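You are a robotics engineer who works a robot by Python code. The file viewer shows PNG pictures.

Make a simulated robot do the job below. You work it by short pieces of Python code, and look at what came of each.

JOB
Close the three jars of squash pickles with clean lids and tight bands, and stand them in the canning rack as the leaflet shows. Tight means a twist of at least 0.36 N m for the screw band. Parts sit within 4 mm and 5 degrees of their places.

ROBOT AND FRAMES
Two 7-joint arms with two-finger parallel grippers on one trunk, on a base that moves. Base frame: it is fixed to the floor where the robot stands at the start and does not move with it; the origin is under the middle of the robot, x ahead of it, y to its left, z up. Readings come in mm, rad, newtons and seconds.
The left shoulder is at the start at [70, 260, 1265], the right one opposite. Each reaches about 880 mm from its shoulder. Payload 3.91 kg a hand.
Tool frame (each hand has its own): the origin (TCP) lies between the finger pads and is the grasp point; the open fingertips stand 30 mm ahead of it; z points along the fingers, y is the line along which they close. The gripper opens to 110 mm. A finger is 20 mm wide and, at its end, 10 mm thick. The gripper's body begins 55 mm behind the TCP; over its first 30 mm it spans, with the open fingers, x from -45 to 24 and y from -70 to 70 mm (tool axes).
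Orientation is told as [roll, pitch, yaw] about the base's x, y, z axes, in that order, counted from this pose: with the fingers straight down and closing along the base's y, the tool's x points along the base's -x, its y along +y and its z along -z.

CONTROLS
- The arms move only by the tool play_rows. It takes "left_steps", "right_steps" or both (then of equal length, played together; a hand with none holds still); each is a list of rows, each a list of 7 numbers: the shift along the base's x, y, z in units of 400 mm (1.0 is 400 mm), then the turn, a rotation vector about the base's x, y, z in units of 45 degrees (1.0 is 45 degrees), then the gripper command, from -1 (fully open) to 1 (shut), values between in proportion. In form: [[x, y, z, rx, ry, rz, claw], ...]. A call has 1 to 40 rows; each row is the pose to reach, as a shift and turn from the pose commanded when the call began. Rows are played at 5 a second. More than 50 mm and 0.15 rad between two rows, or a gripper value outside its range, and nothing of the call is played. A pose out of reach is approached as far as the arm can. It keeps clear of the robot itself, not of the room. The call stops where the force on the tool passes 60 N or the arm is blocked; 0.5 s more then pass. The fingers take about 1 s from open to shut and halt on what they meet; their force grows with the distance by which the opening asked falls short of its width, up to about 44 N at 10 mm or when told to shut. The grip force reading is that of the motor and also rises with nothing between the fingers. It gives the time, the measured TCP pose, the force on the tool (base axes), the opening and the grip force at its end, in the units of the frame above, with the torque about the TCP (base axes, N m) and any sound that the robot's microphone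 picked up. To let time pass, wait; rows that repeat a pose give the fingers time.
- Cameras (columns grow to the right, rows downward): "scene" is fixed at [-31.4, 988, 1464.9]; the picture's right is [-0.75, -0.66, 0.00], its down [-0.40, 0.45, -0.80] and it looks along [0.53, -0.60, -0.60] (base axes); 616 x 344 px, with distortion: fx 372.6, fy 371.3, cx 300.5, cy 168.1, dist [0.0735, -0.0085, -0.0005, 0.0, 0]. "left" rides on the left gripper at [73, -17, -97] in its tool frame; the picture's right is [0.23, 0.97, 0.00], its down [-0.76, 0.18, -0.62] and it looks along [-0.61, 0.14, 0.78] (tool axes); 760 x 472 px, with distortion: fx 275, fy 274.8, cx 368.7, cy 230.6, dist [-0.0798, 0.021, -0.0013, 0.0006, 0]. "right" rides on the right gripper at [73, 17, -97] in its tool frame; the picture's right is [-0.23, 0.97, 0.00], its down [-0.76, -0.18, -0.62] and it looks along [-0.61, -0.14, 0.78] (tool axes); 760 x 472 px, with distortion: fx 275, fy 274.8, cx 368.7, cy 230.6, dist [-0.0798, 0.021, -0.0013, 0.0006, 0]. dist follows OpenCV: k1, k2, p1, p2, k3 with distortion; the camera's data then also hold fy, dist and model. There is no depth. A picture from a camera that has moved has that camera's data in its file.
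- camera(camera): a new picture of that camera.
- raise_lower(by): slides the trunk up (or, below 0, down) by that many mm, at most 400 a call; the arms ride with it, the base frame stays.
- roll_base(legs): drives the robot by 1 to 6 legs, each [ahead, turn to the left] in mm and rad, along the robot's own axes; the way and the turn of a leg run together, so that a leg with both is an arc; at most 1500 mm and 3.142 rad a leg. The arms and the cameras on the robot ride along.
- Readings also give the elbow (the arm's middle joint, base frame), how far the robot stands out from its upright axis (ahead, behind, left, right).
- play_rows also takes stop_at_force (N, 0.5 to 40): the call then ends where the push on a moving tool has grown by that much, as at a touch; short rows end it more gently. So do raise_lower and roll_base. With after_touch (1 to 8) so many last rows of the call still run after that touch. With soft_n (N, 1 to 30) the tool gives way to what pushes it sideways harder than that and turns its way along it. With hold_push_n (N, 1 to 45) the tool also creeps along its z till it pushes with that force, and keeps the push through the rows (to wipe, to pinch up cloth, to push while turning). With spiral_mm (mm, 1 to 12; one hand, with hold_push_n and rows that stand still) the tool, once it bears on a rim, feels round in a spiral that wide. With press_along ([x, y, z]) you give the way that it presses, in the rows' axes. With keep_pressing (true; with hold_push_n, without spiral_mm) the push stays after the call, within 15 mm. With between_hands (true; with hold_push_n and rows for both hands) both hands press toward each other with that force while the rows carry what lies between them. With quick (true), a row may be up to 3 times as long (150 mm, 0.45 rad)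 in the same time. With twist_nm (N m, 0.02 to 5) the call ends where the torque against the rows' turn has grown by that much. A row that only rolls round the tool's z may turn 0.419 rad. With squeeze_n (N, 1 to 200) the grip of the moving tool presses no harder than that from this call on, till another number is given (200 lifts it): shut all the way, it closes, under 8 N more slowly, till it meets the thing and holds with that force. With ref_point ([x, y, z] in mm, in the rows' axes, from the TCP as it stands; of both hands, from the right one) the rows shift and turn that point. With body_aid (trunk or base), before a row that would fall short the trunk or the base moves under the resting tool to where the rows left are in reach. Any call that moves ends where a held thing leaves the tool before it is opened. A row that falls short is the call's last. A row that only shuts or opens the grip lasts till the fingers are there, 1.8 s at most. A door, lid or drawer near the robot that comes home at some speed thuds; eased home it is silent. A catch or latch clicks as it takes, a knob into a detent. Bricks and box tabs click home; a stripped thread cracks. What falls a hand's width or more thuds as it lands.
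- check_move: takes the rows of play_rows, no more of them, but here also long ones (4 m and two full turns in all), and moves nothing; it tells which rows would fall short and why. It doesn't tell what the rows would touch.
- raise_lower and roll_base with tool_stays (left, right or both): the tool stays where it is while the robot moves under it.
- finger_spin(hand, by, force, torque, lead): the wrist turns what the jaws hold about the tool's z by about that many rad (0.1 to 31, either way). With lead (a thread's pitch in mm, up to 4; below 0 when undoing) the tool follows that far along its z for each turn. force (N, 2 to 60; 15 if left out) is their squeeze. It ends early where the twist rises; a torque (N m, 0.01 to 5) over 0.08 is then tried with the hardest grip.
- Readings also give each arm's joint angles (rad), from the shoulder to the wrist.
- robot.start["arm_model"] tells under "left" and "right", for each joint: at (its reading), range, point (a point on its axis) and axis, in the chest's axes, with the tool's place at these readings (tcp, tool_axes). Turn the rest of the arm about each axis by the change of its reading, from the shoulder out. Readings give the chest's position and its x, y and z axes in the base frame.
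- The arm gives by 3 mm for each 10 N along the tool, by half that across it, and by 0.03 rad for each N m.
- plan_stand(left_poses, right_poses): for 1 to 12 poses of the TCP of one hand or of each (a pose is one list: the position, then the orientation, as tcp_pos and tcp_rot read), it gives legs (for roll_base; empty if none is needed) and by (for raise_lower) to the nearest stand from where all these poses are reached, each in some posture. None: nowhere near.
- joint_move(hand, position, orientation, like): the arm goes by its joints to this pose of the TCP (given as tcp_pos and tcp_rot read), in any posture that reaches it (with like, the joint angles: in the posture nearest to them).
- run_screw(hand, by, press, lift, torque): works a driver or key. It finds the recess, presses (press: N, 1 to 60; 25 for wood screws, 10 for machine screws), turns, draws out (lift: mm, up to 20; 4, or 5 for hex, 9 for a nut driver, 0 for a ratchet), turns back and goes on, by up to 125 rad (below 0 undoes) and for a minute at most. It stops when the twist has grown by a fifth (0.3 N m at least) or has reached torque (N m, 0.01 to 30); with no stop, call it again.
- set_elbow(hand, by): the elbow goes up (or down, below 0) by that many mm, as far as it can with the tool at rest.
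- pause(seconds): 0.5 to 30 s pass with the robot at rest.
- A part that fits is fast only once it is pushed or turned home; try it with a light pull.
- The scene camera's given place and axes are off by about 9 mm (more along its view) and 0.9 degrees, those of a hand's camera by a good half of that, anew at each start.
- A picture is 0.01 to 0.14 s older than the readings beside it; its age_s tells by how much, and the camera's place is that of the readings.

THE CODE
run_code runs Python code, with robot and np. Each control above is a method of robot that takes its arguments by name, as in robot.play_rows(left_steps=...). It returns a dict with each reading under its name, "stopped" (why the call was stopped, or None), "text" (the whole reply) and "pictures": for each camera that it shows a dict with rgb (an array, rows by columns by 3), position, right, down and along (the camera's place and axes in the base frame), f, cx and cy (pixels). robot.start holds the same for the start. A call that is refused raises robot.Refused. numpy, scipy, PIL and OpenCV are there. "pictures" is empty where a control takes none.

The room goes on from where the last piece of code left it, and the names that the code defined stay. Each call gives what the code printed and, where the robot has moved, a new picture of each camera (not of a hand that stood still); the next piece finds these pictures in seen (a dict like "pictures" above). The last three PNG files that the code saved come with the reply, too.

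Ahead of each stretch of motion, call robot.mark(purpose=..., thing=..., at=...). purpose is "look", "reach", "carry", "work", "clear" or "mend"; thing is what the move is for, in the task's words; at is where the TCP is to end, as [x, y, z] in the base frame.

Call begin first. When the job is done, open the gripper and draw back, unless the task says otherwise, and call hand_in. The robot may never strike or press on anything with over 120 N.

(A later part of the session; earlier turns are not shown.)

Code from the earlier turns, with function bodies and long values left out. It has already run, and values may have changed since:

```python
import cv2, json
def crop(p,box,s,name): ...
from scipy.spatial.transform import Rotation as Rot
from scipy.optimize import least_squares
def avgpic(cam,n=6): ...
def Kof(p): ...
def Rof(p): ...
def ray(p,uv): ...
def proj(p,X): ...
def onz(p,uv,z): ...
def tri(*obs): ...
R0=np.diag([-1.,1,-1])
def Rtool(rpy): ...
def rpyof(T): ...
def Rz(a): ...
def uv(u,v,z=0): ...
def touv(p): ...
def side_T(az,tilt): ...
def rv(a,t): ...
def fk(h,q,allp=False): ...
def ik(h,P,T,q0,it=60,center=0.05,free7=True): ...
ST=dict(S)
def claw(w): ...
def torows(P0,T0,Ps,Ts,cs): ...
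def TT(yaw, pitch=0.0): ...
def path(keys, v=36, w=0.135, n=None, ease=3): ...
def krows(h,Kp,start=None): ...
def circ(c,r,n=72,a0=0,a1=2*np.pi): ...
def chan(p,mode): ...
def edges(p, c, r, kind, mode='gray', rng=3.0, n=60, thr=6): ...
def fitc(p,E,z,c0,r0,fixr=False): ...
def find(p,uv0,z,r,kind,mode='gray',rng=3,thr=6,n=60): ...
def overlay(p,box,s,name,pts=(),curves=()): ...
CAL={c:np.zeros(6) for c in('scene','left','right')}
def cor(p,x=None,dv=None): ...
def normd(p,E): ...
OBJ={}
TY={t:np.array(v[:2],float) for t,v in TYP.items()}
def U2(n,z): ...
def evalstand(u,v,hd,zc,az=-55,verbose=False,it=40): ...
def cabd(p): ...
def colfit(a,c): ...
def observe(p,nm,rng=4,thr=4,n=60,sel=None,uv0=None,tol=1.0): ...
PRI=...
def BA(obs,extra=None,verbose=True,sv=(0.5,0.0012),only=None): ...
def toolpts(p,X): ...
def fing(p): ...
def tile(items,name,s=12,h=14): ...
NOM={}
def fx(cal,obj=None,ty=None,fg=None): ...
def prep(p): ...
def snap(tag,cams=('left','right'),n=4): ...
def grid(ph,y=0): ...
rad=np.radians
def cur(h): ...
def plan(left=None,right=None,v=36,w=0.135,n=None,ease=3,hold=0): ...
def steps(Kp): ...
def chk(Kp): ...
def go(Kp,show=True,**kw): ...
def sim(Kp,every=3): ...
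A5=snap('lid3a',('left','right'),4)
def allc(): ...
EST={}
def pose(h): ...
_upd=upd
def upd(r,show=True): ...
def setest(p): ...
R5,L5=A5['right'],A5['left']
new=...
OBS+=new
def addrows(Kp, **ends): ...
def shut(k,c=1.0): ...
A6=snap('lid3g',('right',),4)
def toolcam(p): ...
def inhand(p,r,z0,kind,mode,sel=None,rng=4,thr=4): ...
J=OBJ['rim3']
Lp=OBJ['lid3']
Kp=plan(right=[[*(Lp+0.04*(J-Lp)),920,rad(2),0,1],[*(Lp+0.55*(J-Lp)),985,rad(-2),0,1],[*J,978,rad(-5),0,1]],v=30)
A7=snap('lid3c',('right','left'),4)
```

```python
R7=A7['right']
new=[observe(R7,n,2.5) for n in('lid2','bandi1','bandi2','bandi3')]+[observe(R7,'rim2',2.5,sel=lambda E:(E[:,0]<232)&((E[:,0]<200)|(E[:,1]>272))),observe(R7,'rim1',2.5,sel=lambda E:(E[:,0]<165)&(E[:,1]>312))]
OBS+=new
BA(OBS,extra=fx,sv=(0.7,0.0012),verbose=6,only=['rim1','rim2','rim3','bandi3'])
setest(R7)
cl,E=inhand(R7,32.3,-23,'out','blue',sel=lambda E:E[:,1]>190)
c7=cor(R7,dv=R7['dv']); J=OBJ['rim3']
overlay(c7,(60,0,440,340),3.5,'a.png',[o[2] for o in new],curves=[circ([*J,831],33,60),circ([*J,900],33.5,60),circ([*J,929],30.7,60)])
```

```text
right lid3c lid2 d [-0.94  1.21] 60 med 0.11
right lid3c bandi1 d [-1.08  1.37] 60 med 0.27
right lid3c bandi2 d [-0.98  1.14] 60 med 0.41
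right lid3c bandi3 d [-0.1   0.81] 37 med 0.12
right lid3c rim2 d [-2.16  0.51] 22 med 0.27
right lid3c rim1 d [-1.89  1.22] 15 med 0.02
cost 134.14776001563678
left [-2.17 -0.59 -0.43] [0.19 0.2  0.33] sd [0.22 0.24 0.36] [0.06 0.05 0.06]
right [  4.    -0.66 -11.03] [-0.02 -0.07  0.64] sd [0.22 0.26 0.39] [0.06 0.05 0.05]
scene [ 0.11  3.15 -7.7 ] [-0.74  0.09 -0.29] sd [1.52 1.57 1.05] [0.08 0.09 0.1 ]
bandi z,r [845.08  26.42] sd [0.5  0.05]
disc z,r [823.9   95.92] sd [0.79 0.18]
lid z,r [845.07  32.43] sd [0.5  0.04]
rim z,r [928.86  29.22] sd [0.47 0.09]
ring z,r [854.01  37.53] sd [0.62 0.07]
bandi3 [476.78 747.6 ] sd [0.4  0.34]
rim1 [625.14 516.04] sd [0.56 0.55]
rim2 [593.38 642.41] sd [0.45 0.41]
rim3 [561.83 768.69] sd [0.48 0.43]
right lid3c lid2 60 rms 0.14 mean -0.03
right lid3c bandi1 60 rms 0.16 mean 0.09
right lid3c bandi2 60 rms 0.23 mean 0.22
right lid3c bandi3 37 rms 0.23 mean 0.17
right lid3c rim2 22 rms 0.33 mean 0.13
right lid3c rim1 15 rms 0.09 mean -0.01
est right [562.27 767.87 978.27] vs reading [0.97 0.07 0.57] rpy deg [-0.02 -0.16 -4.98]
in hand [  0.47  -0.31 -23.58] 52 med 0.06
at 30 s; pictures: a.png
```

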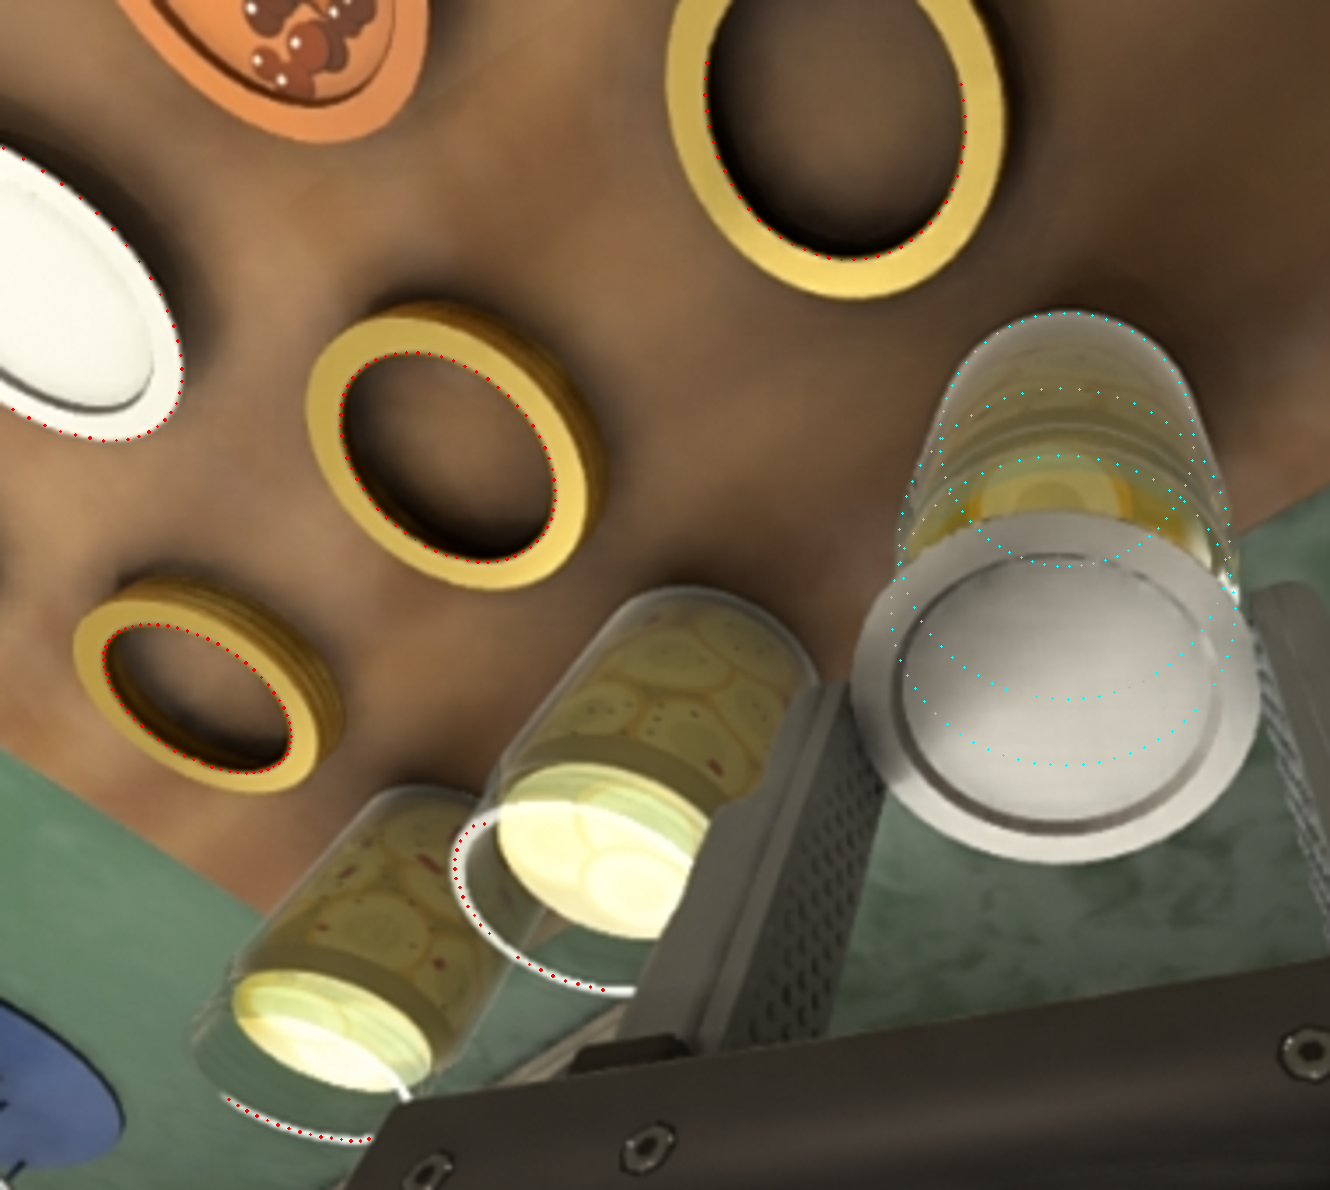

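```python
J=OBJ['rim3']
k0=cur('right')
K=np.array([[*J,z,k0[3],0,1] for z in(970,964,959,956,954,952.5,951)])
go({'right':K},stop_at_force=3)
A8=snap('lid3d',('right','left'),4)
crop(A8['right'],(230,90,530,300),4.5,'a.png')
overlay(cor(A8['left']),(370,80,470,180),10,'b.png',curves=[circ([*J,930.5],32,60)])
```

```text
t 32.0 stopped: stopped in row 5 (right hand): the force on the tool changed by as much as was asked; the commanded pose now lies on the row's line, as far along as the tool got
  left [456.6, 931.0, 965.9] [0.012, 1.396, 2.441] F [0.4, -0.7, -0.1] T [0.0, -0.02, 0.02] w 92.0 g 0.0 q [ 1.19  0.41 -1.56  0.72 -0.36  1.12 -2.28]
  right [561.7, 768.3, 957.1] [0.0, -0.002, -0.095] F [0.3, 0.2, 0.3] T [0.02, -0.02, 0.0] w 63.2 g 9.8 q [ 1.71 -0.14 -2.27  0.9  -1.05  0.54 -2.68]
   right joints allow a turn about the tool's z of: [6.109, -0.524] | robot x, y, heading: [76.2, 350.4, 0.8] | chest position: [75.9, 347.8, 1266.4] | stopped in row 5 (right hand): the force on the tool changed by as much as was asked; the commanded pose now lies on the row's line, as far along as the tool got
  err right [-0.13 -0.39  6.1 ] [-0.01 -0.11 -0.46]
at 32 s; pictures: scene, right, a.png, b.png
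```

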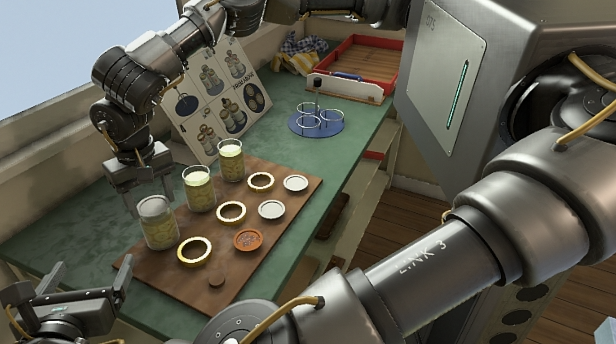

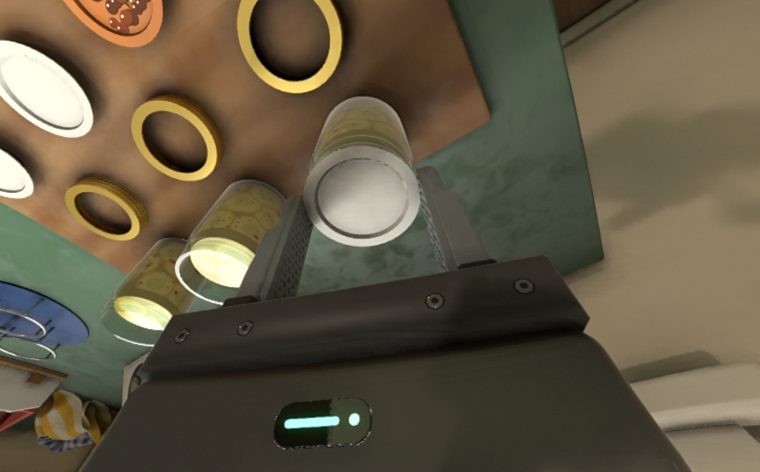

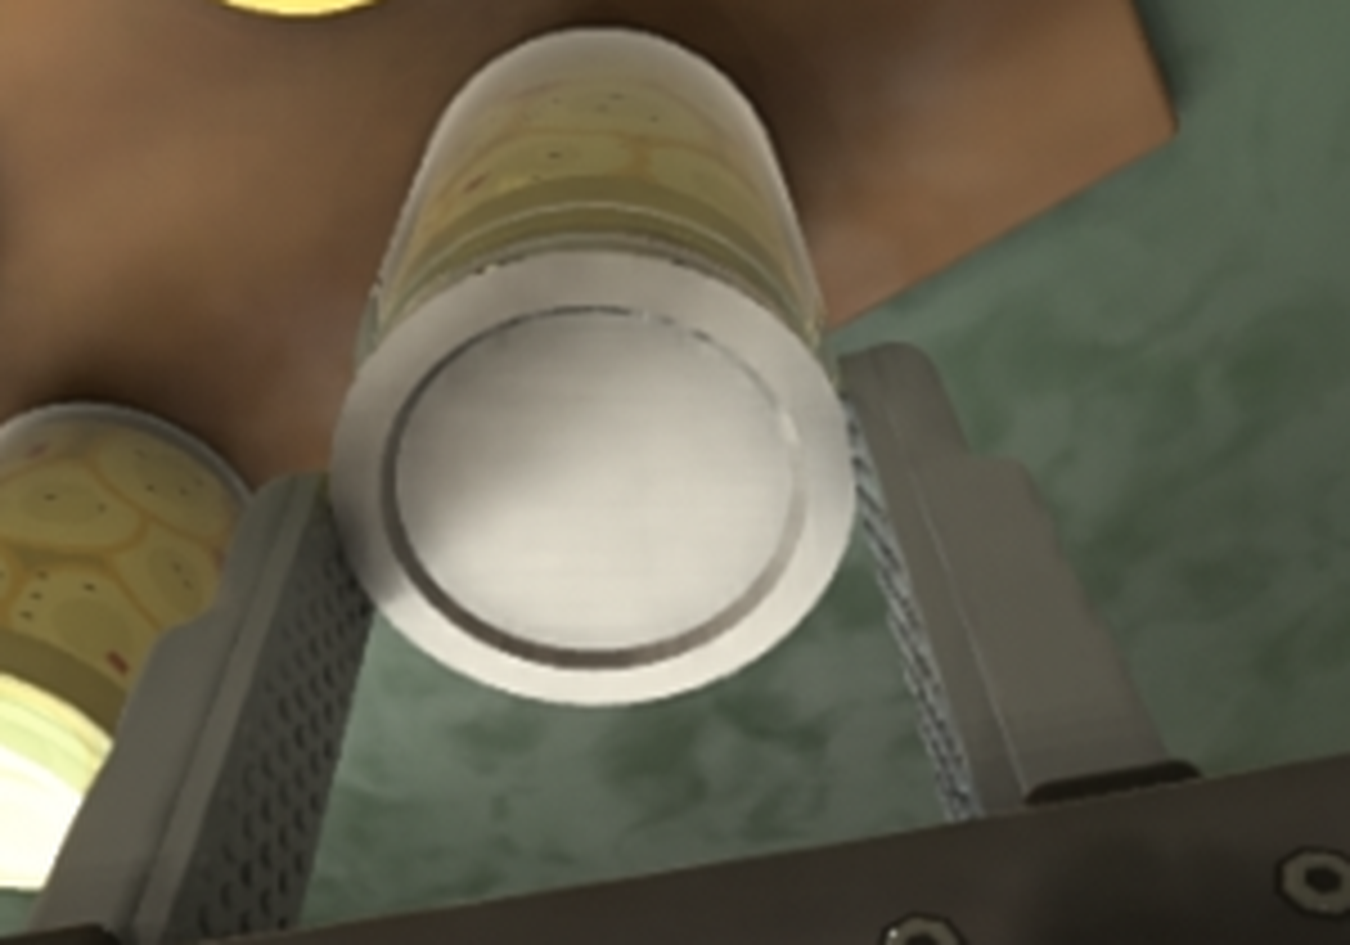

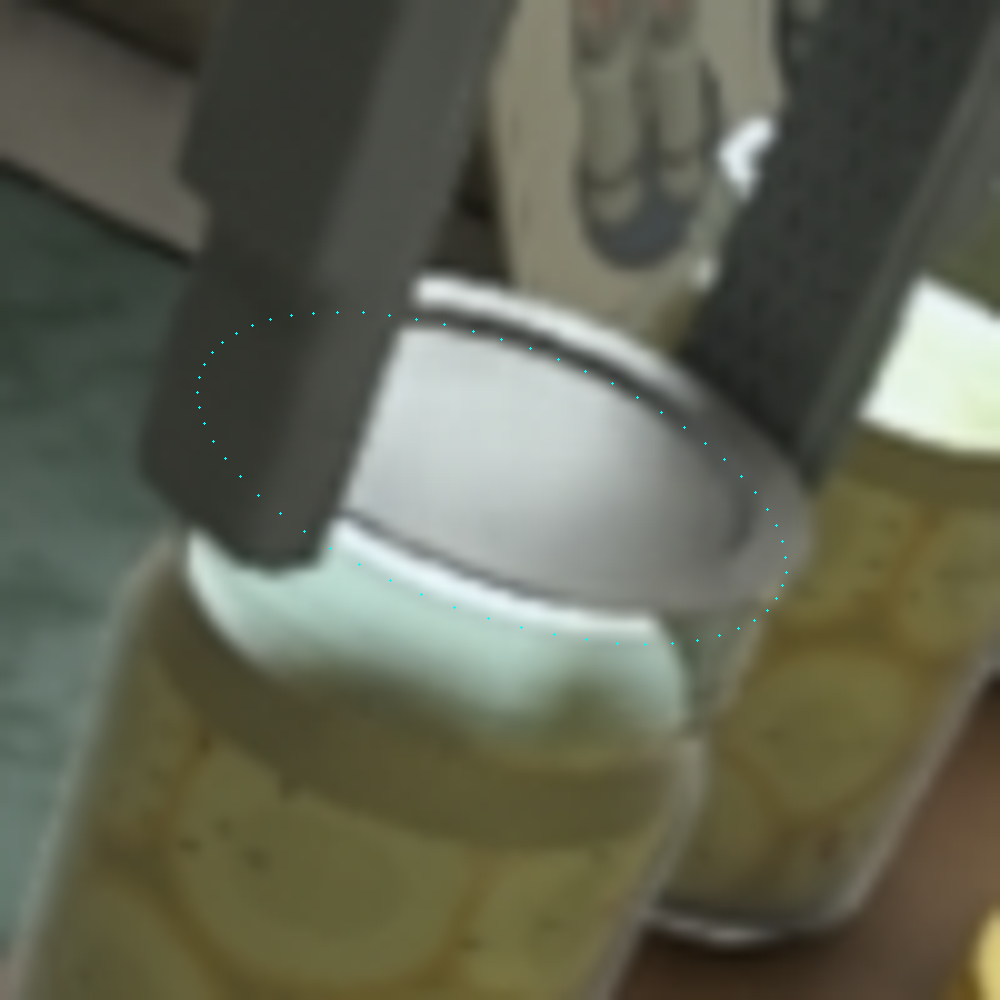

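```python
R8=A8['right']; L8=A8['left']
new=[observe(R8,n,2.5) for n in('bandi1','bandi2','bandi3')]+[observe(R8,'lid2',2.5),observe(R8,'rim2',2.5,sel=lambda E:(E[:,0]<222)&((E[:,0]<190)|(E[:,1]>285)))]
OBS+=new
BA(OBS,extra=fx,sv=(0.7,0.0012),verbose=5,only=['rim1','rim2','rim3','bandi3'])
setest(R8); J=OBJ['rim3']
c8=cor(R8,dv=R8['dv'])
def silh(p,c,r,z0,z1,n=24):
    # the two outline edges of an upright cylinder
    d=np.array(p['position'][:2])-c; D=np.linalg.norm(d); a=np.arctan2(d[1],d[0]); b=np.arccos(r/D)
    return [np.c_[np.full(n,c[0]+r*np.cos(a+s*b)),np.full(n,c[1]+r*np.sin(a+s*b)),np.linspace(z0,z1,n)] for s in(-1,1)]
overlay(c8,(295,85,430,255),8,'a.png',curves=[circ([*J,832],33,90),circ([*J,902],33.5,90),circ([*J,912],31,90)]+silh(c8,J,33.5,832,900))
cL7=cor(A7['left'],dv=L5['dv'])
overlay(cL7,(355,100,455,220),10,'b.png',curves=[circ([*J,832],33,90),circ([*J,929],31,90),circ([*J,929],27.5,90)]+silh(cL7,J,33.5,832,900)+silh(cL7,J,31,908,929,8))
crop(A8['scene'],(125,165,185,255),12,'c.png')
```

```text
right lid3d bandi1 d [ 0.29 -0.04] 60 med 0.14
right lid3d bandi2 d [ 0.11 -0.06] 60 med 0.23
right lid3d bandi3 d [ 0.1  -0.26] 46 med 0.17
right lid3d lid2 d [ 0.16 -0.16] 44 med 0.10
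right lid3d rim2 d [-0.97 -0.16] 25 med 0.20
cost 159.24045882115936
left [-2.14 -0.56 -0.42] [0.2  0.19 0.33] sd [0.22 0.24 0.36] [0.06 0.05 0.06]
right [  4.07  -0.62 -11.  ] [-0.   -0.09  0.64] sd [0.21 0.25 0.39] [0.06 0.05 0.05]
scene [-0.14  3.51 -7.46] [-0.72  0.1  -0.3 ] sd [1.51 1.56 1.04] [0.08 0.09 0.09]
bandi z,r [845.11  26.52] sd [0.48 0.04]
disc z,r [823.94  95.93] sd [0.78 0.18]
lid z,r [845.1   32.43] sd [0.48 0.04]
rim z,r [928.91  29.31] sd [0.45 0.08]
ring z,r [854.07  37.53] sd [0.6  0.07]
bandi3 [476.79 747.61] sd [0.37 0.31]
rim1 [624.88 516.23] sd [0.54 0.54]
rim2 [592.84 642.53] sd [0.42 0.39]
rim3 [561.69 768.72] sd [0.46 0.41]
right lid3d bandi1 60 rms 0.15 mean 0.00
right lid3d bandi2 60 rms 0.16 mean 0.12
right lid3d bandi3 46 rms 0.20 mean 0.18
right lid3d lid2 44 rms 0.13 mean 0.04
right lid3d rim2 25 rms 0.29 mean 0.10
est right [561.73 769.28 957.18] vs reading [0.03 0.98 0.08] rpy deg [-0.01 -0.16 -5.44]
Traceback (most recent call last):
  File "code34", line 15, in <module>
    crop(A8['scene'],(125,165,185,255),12,'c.png')
         ~~^^^^^^^^^
KeyError: 'scene'
at 32 s; pictures: a.png, b.png
```

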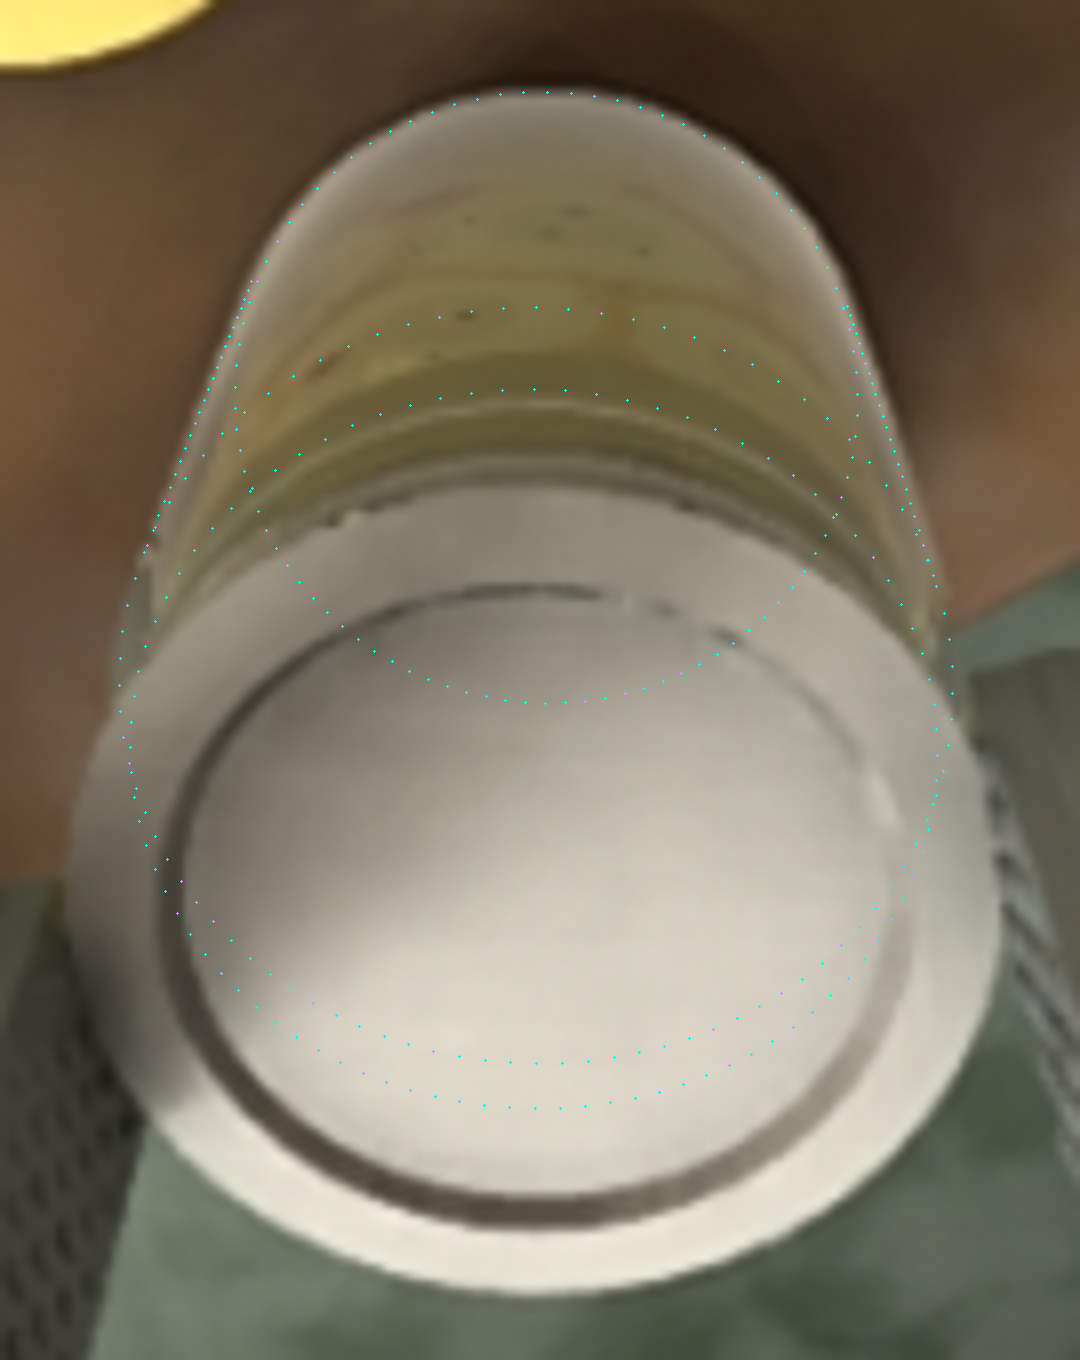

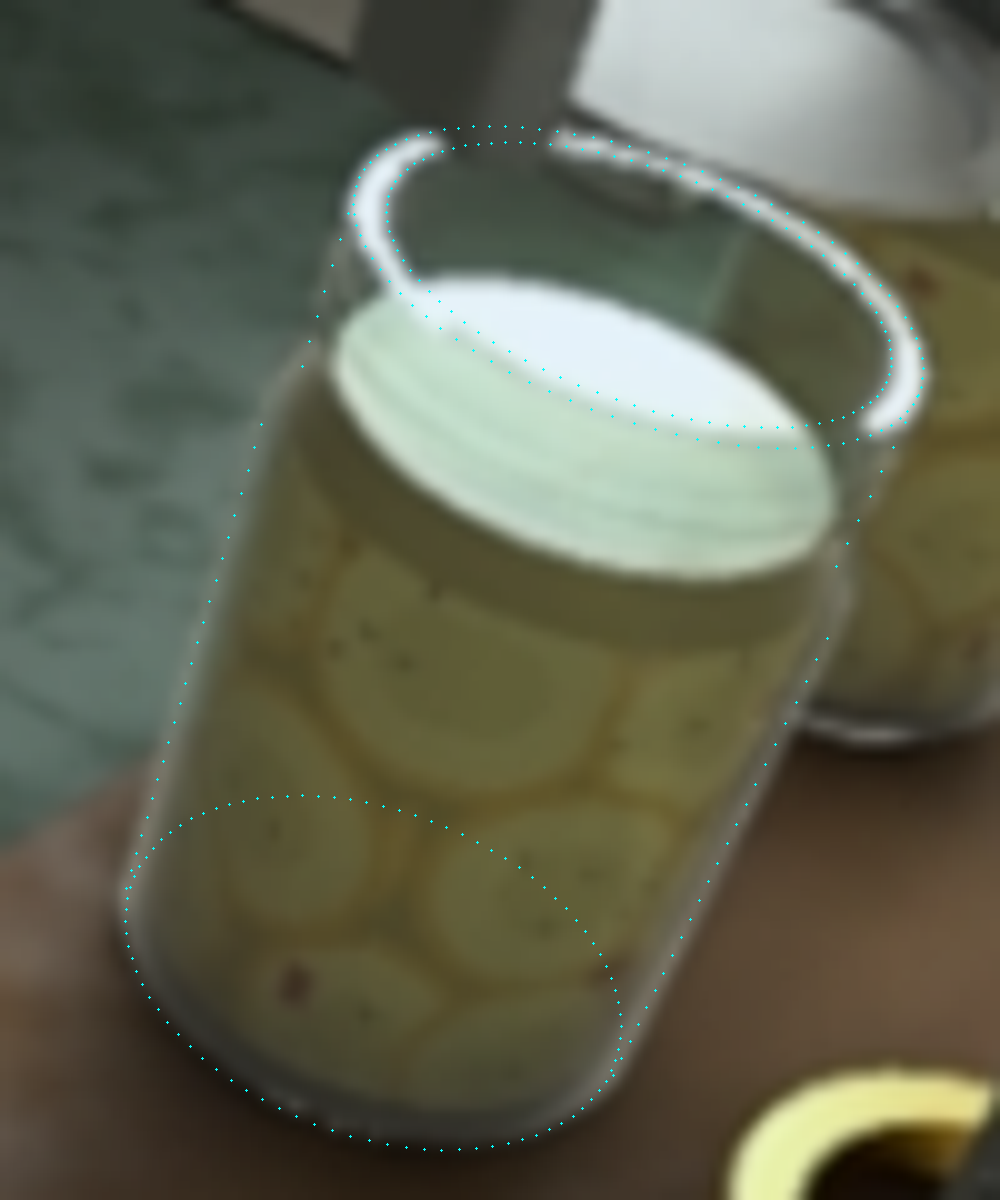

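```python
k0=cur('right')
K=np.array([[J[0]-0.2,J[1]-0.1,z,k0[3],k0[4],1] for z in(956.8,955.5,954,952.5,951.5)])
go({'right':K},stop_at_force=4)
A9=snap('lid3e',('right','left'),4)
crop(A9['right'],(295,85,430,255),7,'a.png')
overlay(cor(A9['left'],dv=L5['dv']),(370,80,470,180),10,'b.png',curves=[circ([*J,930.5],32,60)])
```

```text
t 33.4 stopped: None
  left [456.3, 931.0, 966.2] [0.01, 1.394, 2.438] F [0.0, -1.0, -0.6] T [0.04, -0.04, 0.0] w 92.0 g 0.0 q [ 1.19  0.41 -1.56  0.72 -0.36  1.12 -2.28]
  right [561.6, 767.6, 952.3] [0.002, -0.002, -0.095] F [-0.5, 1.8, 1.5] T [0.07, 0.01, 0.0] w 63.3 g 9.8 q [ 1.7  -0.14 -2.28  0.9  -1.04  0.53 -2.68]
   right joints allow a turn about the tool's z of: [6.109, -0.524] | robot x, y, heading: [76.2, 350.4, 0.8] | chest position: [75.6, 347.7, 1266.4]
  err right [ 0.11 -1.02  0.8 ] [ 0.12  0.03 -0.  ]
at 33 s; pictures: scene, right, a.png, b.png
```

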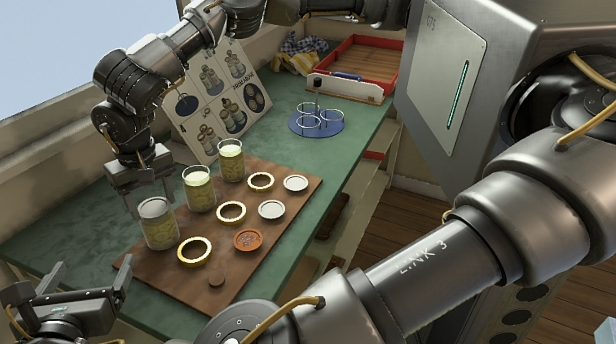

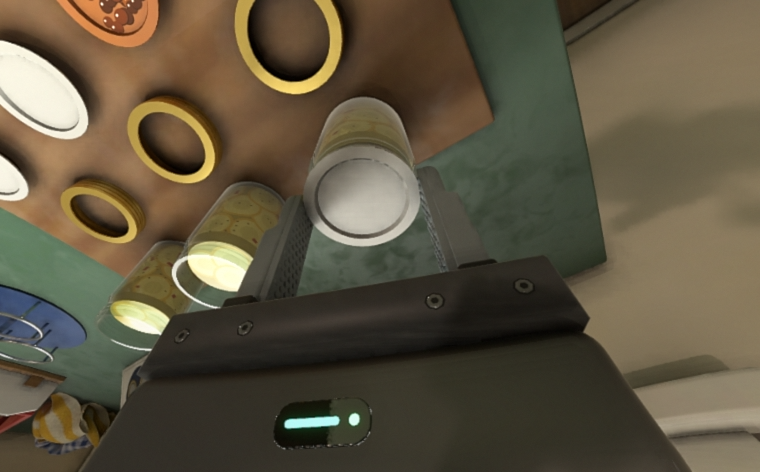

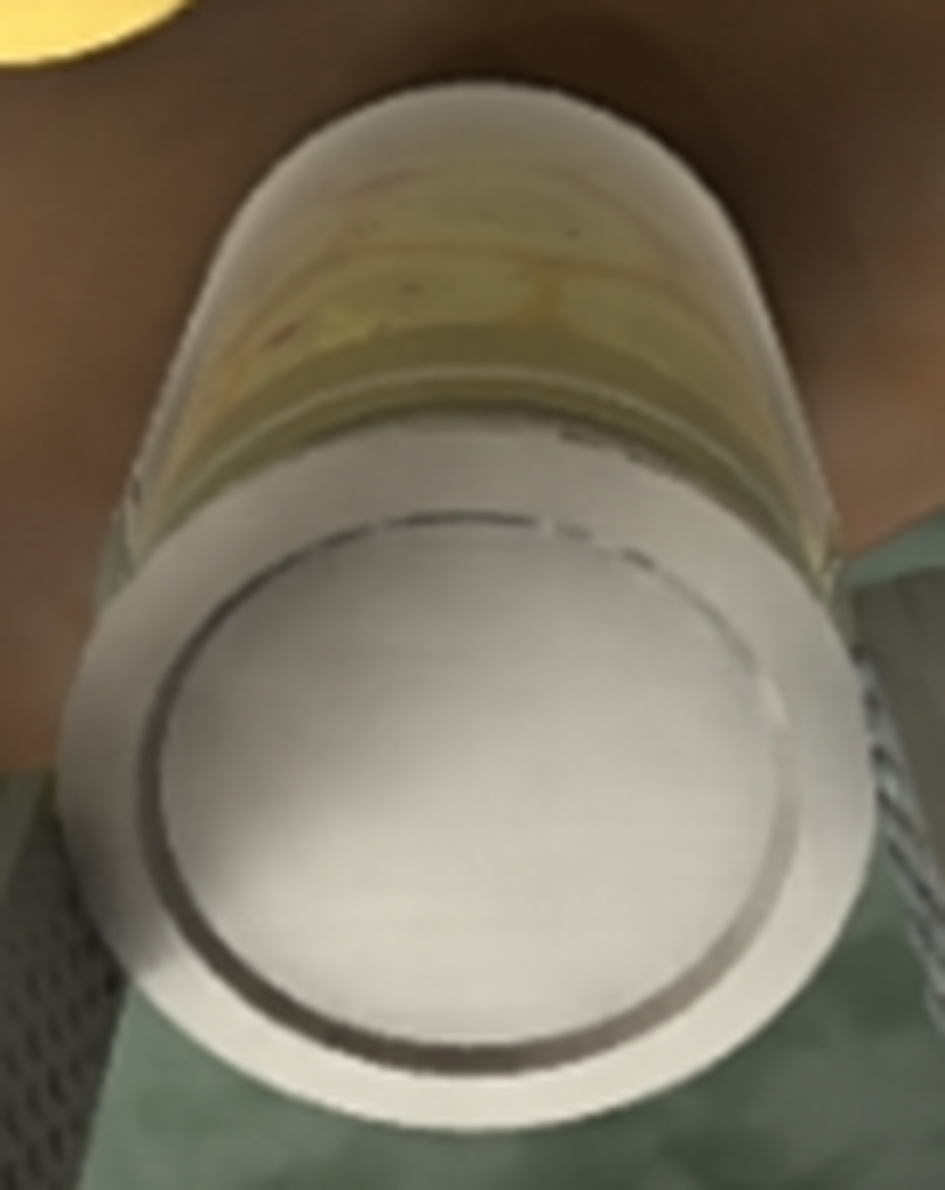

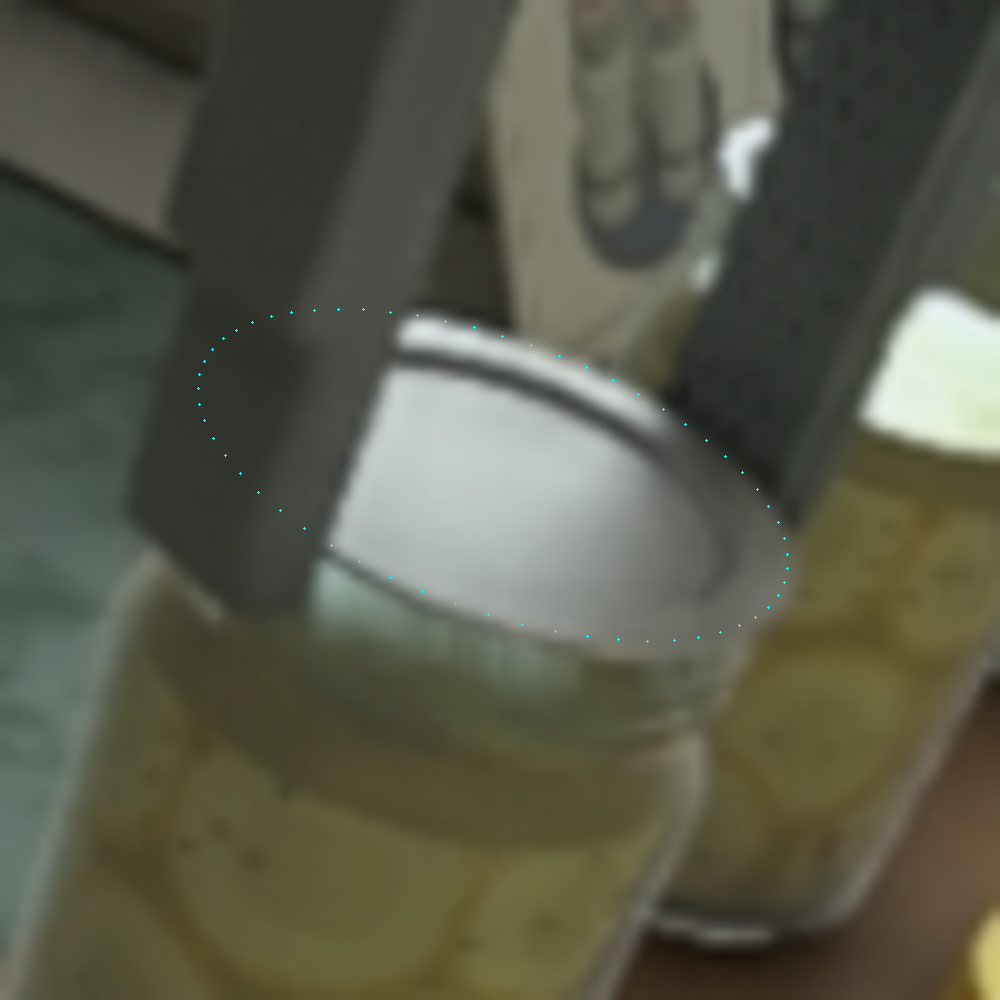

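```python
B=OBJ['bandi3']; k0=cur('right'); op=claw(86)
K1=path([shut(k0,op),[*(J+0.06*(B-J)),972,k0[3],0,op],[*(J+0.7*(B-J)),965,rad(4),0,op],[*B,900,rad(8),0,op]],v=28,ease=2)
Kp={'right':np.vstack([shut(k0,op),K1])}
print(Kp['right'][:,:3].round()); chk(Kp)
robot.mark(purpose='reach',thing='screw band',at=[*B.round(1).tolist(),864])
go(Kp)
A10=snap('band3a',('right','left'),4)
overlay(cor(A10['right']),(130,80,530,330),3.5,'a.png',curves=allc()+fing(A10['right']))
overlay(cor(A10['left'],dv=L5['dv']),(370,80,470,180),10,'b.png',curves=[circ([*J,930.5],32,60)])
```

```text
[[562. 768. 952.]
 [561. 768. 963.]
 [544. 765. 971.]
 [518. 758. 968.]
 [494. 752. 958.]
 [482. 749. 933.]
 [478. 748. 911.]
 [477. 748. 900.]]
8 rows: every row is in reach
t 35.4 stopped: None
  left [456.5, 930.9, 966.2] [0.01, 1.394, 2.436] F [-0.1, 0.5, -0.5] T [0.03, 0.02, 0.04] w 92.0 g 0.0 q [ 1.19  0.41 -1.56  0.72 -0.36  1.12 -2.28]
  right [476.6, 749.3, 897.6] [-0.007, 0.002, 0.141] F [-0.2, -0.5, 0.0] T [0.03, 0.0, -0.01] w 86.2 g 0.0 q [ 1.65 -0.15 -2.23  1.17 -0.97  0.32 -2.66]
   right joints allow a turn about the tool's z of: [5.934, -0.524] | robot x, y, heading: [76.2, 350.4, 0.8] | chest position: [75.8, 347.5, 1266.4]
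  err right [-0.19  1.69 -2.4 ] [-0.41  0.06  0.08]
at 35 s; pictures: scene, right, a.png, b.png
```

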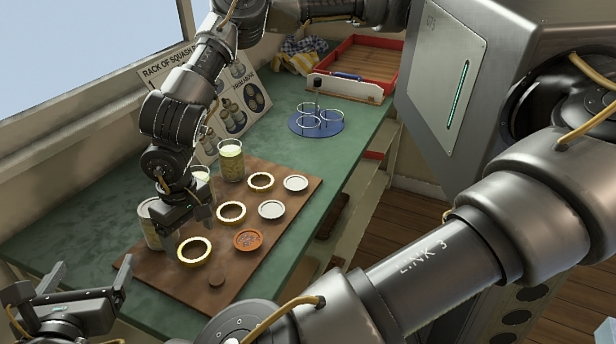

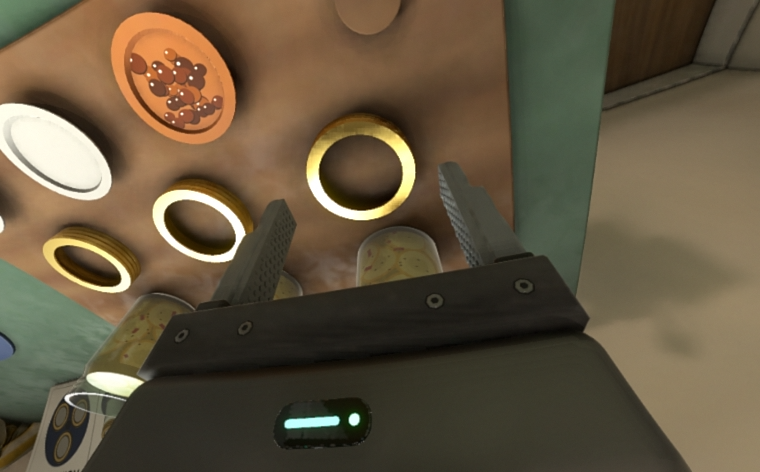

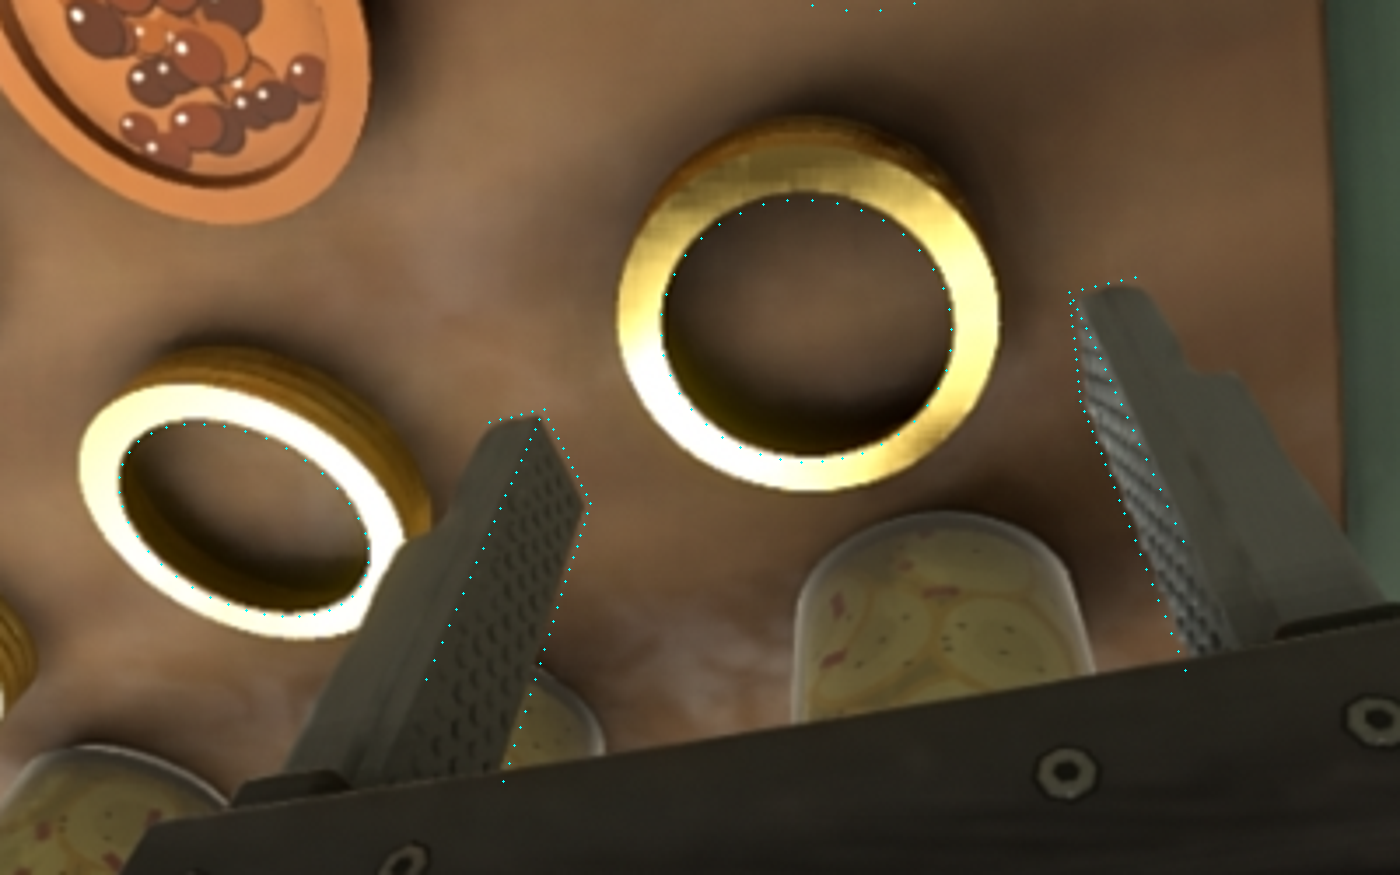

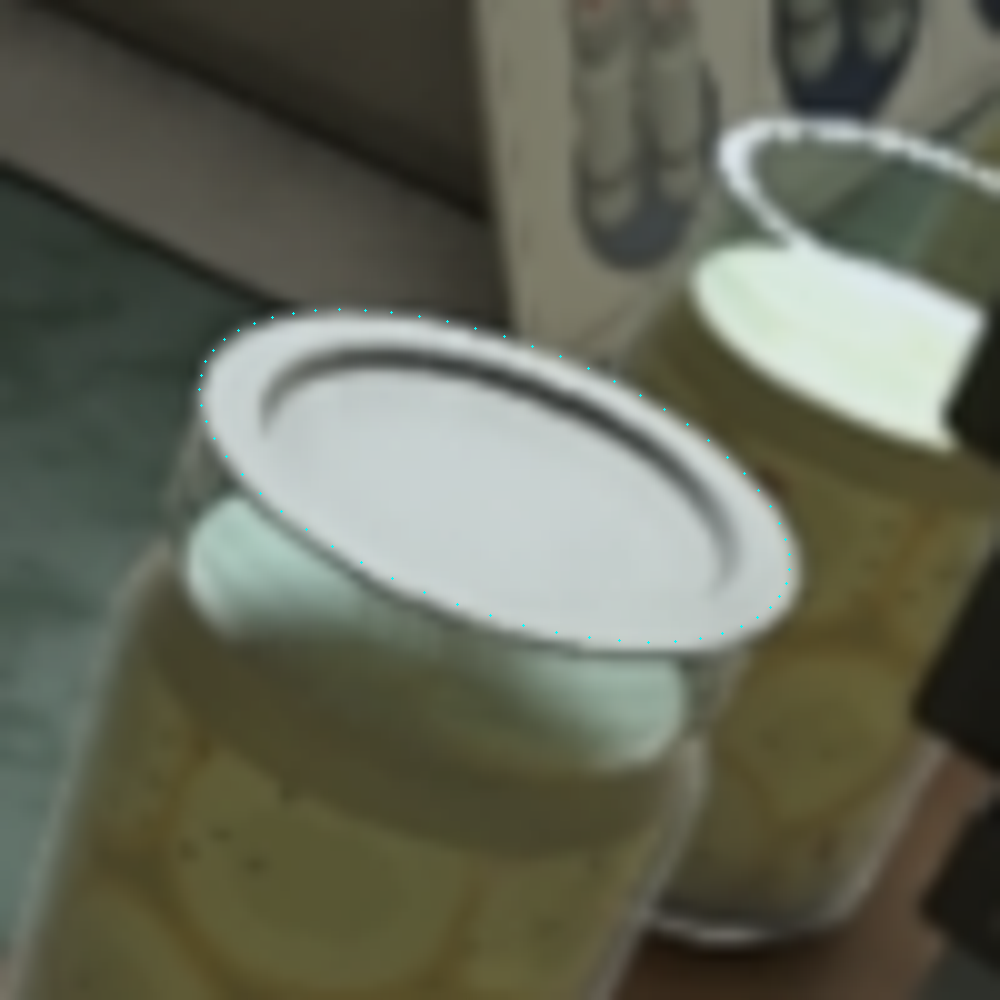

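```python
def BA(obs,extra=None,verbose=True,sv=(0.7,0.0012),only=None,kb=0.75):
    extra=fx
    names=sorted({o[1] for o in obs}); types=sorted({n[:-1] for n in names}); cams=sorted({o[0]['cam'] for o in obs})
    views=[]
    for o in obs:
        if o[0]['cam']!='scene' and not any(o[0] is v for v in views): views.append(o[0])
    x0=np.concatenate([CAL[c] for c in cams]+[OBJ[n] for n in names]+[TY[t] for t in types]+[v.get('dv',np.zeros(6)) for v in views])
    ic={c:6*i for i,c in enumerate(cams)}; b=6*len(cams); io={n:b+2*i for i,n in enumerate(names)}; b+=2*len(names); it={t:b+2*i for i,t in enumerate(types)}; b+=2*len(types)
    iv={id(v):b+6*i for i,v in enumerate(views)}; nb=b
    pre=[(p,nm,normd(p,E),Rof(p),np.array(p['position'])) for p,nm,E in obs]
    def one(o_,x):
        p,nm,N,Rc,o=o_
        d6=x[ic[p['cam']]:][:6]+(x[iv[id(p)]:][:6] if id(p) in iv else 0)
        Rn=Rc@cv2.Rodrigues(d6[3:].copy())[0]; oo=o+Rc@d6[:3]
        z,r=x[it[nm[:-1]]:][:2]; c=x[io[nm]:][:2]
        D=N@Rn.T; lam=(z-oo[2])/D[:,2]; X=oo[:2]+D[:,:2]*lam[:,None]
        dv=X-c; rr=np.linalg.norm(dv,axis=1); n=dv/rr[:,None]
        n3=np.c_[n,-(n*D[:,:2]).sum(1)/D[:,2]]*lam[:,None]
        return (rr-r)/(np.linalg.norm(n3@Rn[:,:2],axis=1)/p['f'])
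    def wt(e):
        e=e-kb*np.mean(np.clip(e,-2,2)); e=e/np.sqrt(1+np.abs(e)/0.4); return e/0.15*np.sqrt(4/len(e))
    svv=np.tile(np.repeat(sv,3),len(views))
    def tail(x): return np.concatenate([x[ic[c]:][:6]/PRI[c] for c in cams]+[extra({c:x[ic[c]:][:6] for c in cams})])
    f=lambda x:np.concatenate([wt(one(o_,x)) for o_ in pre]+[tail(x),x[nb:]/svv])
    def jac(x):
        Js=[]
        for o_ in pre:
            p,nm=o_[:2]; e0=wt(one(o_,x)); J=np.zeros((len(e0),len(x)))
            for k in [*range(ic[p['cam']],ic[p['cam']]+6),io[nm],io[nm]+1,it[nm[:-1]],it[nm[:-1]]+1]:
                h=1e-6 if ic[p['cam']]+3<=k<ic[p['cam']]+6 else 1e-3
                y=x.copy();y[k]+=h;J[:,k]=(wt(one(o_,y))-e0)/h
            if id(p) in iv: J[:,iv[id(p)]:iv[id(p)]+6]=J[:,ic[p['cam']]:ic[p['cam']]+6]
            Js.append(J)
        t0_=tail(x);J=np.zeros((len(t0_),len(x)))
        for k in range(6*len(cams)):
            y=x.copy();y[k]+=1e-5;J[:,k]=(tail(y)-t0_)/1e-5
        return np.vstack(Js+[J,np.c_[np.zeros((len(svv),nb)),np.diag(1/svv)]])
    x=x0
    for i in range(8):
        J=jac(x); H=J.T@J; dx=-np.linalg.solve(H+1e-9*np.eye(len(x)),J.T@f(x)); x=x+dx
        if np.abs(dx).max()<0.01: break
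    sd=np.sqrt(np.diag(np.linalg.inv(H+1e-9*np.eye(len(x)))))
    for c in cams: CAL[c]=x[ic[c]:][:6].copy()
    for n in names: OBJ[n]=x[io[n]:][:2].copy()
    for t in types: TY[t]=x[it[t]:][:2].copy()
    for v in views: v['dv']=x[iv[id(v)]:][:6].copy()
    if verbose:
        print('cost %.0f'%(0.5*np.sum(f(x)**2)),*[(c,CAL[c][:3],np.degrees(CAL[c][3:])) for c in cams if c!='scene'])
        print({t:TY[t] for t in types})
        for n in names:
            if only is None or n in only: print(n,OBJ[n],'sd',sd[io[n]:][:2])
        if verbose>1:
            for o_ in pre[-int(verbose):]:
                e=one(o_,x); print(o_[0]['cam'],o_[0]['tag'],o_[1],len(e),'sd %.2f mean %.2f'%(np.std(e),e.mean()))
R10=A10['right']
OBS+=[observe(R10,n,3.5) for n in('bandi1','bandi2','bandi3','lid2')]
BA(OBS,verbose=4); setest(R10)
```

```text
right band3a bandi1 d [-1.21  1.02] 60 med 0.12
right band3a bandi2 d [-1.11  0.61] 60 med 0.07
right band3a bandi3 d [-1.25  0.42] 60 med 0.12
right band3a lid2 d [-1.07  0.77] 46 med 0.10
cost 113 ('left', array([-2.16, -0.68, -0.4 ]), array([0.17, 0.2 , 0.3 ])) ('right', array([  3.9 ,  -0.54, -11.15]), array([ 0.01, -0.05,  0.65]))
{'bandi': array([844.98,  26.66]), 'disc': array([823.27,  95.63]), 'lid': array([845.01,  32.24]), 'rim': array([928.7 ,  29.78]), 'ring': array([853.6 ,  37.43])}
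bandi1 [539.06 495.14] sd [0.39 0.37]
bandi2 [507.75 621.39] sd [0.35 0.31]
bandi3 [476.4  747.77] sd [0.35 0.29]
disc0 [643.16 140.9 ] sd [0.77 0.67]
lid1 [465.   440.74] sd [0.38 0.38]
lid2 [441.43 552.54] sd [0.34 0.33]
lid3 [389.98 765.13] sd [0.34 0.31]
rim1 [624.84 516.27] sd [0.57 0.58]
rim2 [592.99 642.72] sd [0.41 0.39]
rim3 [561.61 768.79] sd [0.45 0.4 ]
ringF [692.84 124.05] sd [0.76 0.63]
ringL [633.68 192.29] sd [0.65 0.55]
ringN [604.61 106.95] sd [0.67 0.62]
right band3a bandi1 60 sd 0.13 mean -0.11
right band3a bandi2 60 sd 0.15 mean -0.04
right band3a bandi3 60 sd 0.10 mean 0.11
right band3a lid2 46 sd 0.12 mean 0.12
est right [477.36 749.3  898.33] vs reading [0.76 0.   0.73] rpy deg [-0.3   0.07  8.1 ]
at 35 s; pictures: none, as the robot has not moved
```

```python
B=OBJ['bandi3']
Kp=plan(right=[[*B,864,rad(8),0,claw(80)]],v=16,ease=2)
Kp=addrows(Kp,right=[Kp['right'][-1],shut(Kp['right'][-1])])
go(Kp,squeeze_n=28)
A11=snap('band3g',('right',),4)
cb_,E=inhand(A11['right'],26.75,-19,'in','rg')
overlay(A11['right'],(270,120,470,290),6,'a.png',[E])
```

```text
t 38.0 stopped: None
  left [456.5, 930.9, 966.2] [0.01, 1.394, 2.438] F [0.0, -0.8, 0.0] T [0.0, 0.0, -0.01] w 92.0 g 0.1 q [ 1.19  0.41 -1.56  0.72 -0.36  1.12 -2.28]
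  right [475.7, 747.4, 863.5] [0.003, 0.005, 0.14] F [0.0, 0.0, 0.3] T [0.0, 0.03, -0.02] w 70.2 g 25.6 q [ 1.59 -0.16 -2.26  1.13 -0.93  0.29 -2.68]
   right joints allow a turn about the tool's z of: [6.109, -0.524] | robot x, y, heading: [76.2, 350.4, 0.8] | chest position: [75.8, 347.6, 1266.4]
  err right [-0.7  -0.37 -0.5 ] [0.13 0.31 0.02]
in hand [  0.15  -0.06 -19.27] 90 med 0.05
at 38 s; pictures: scene, right, a.png
```

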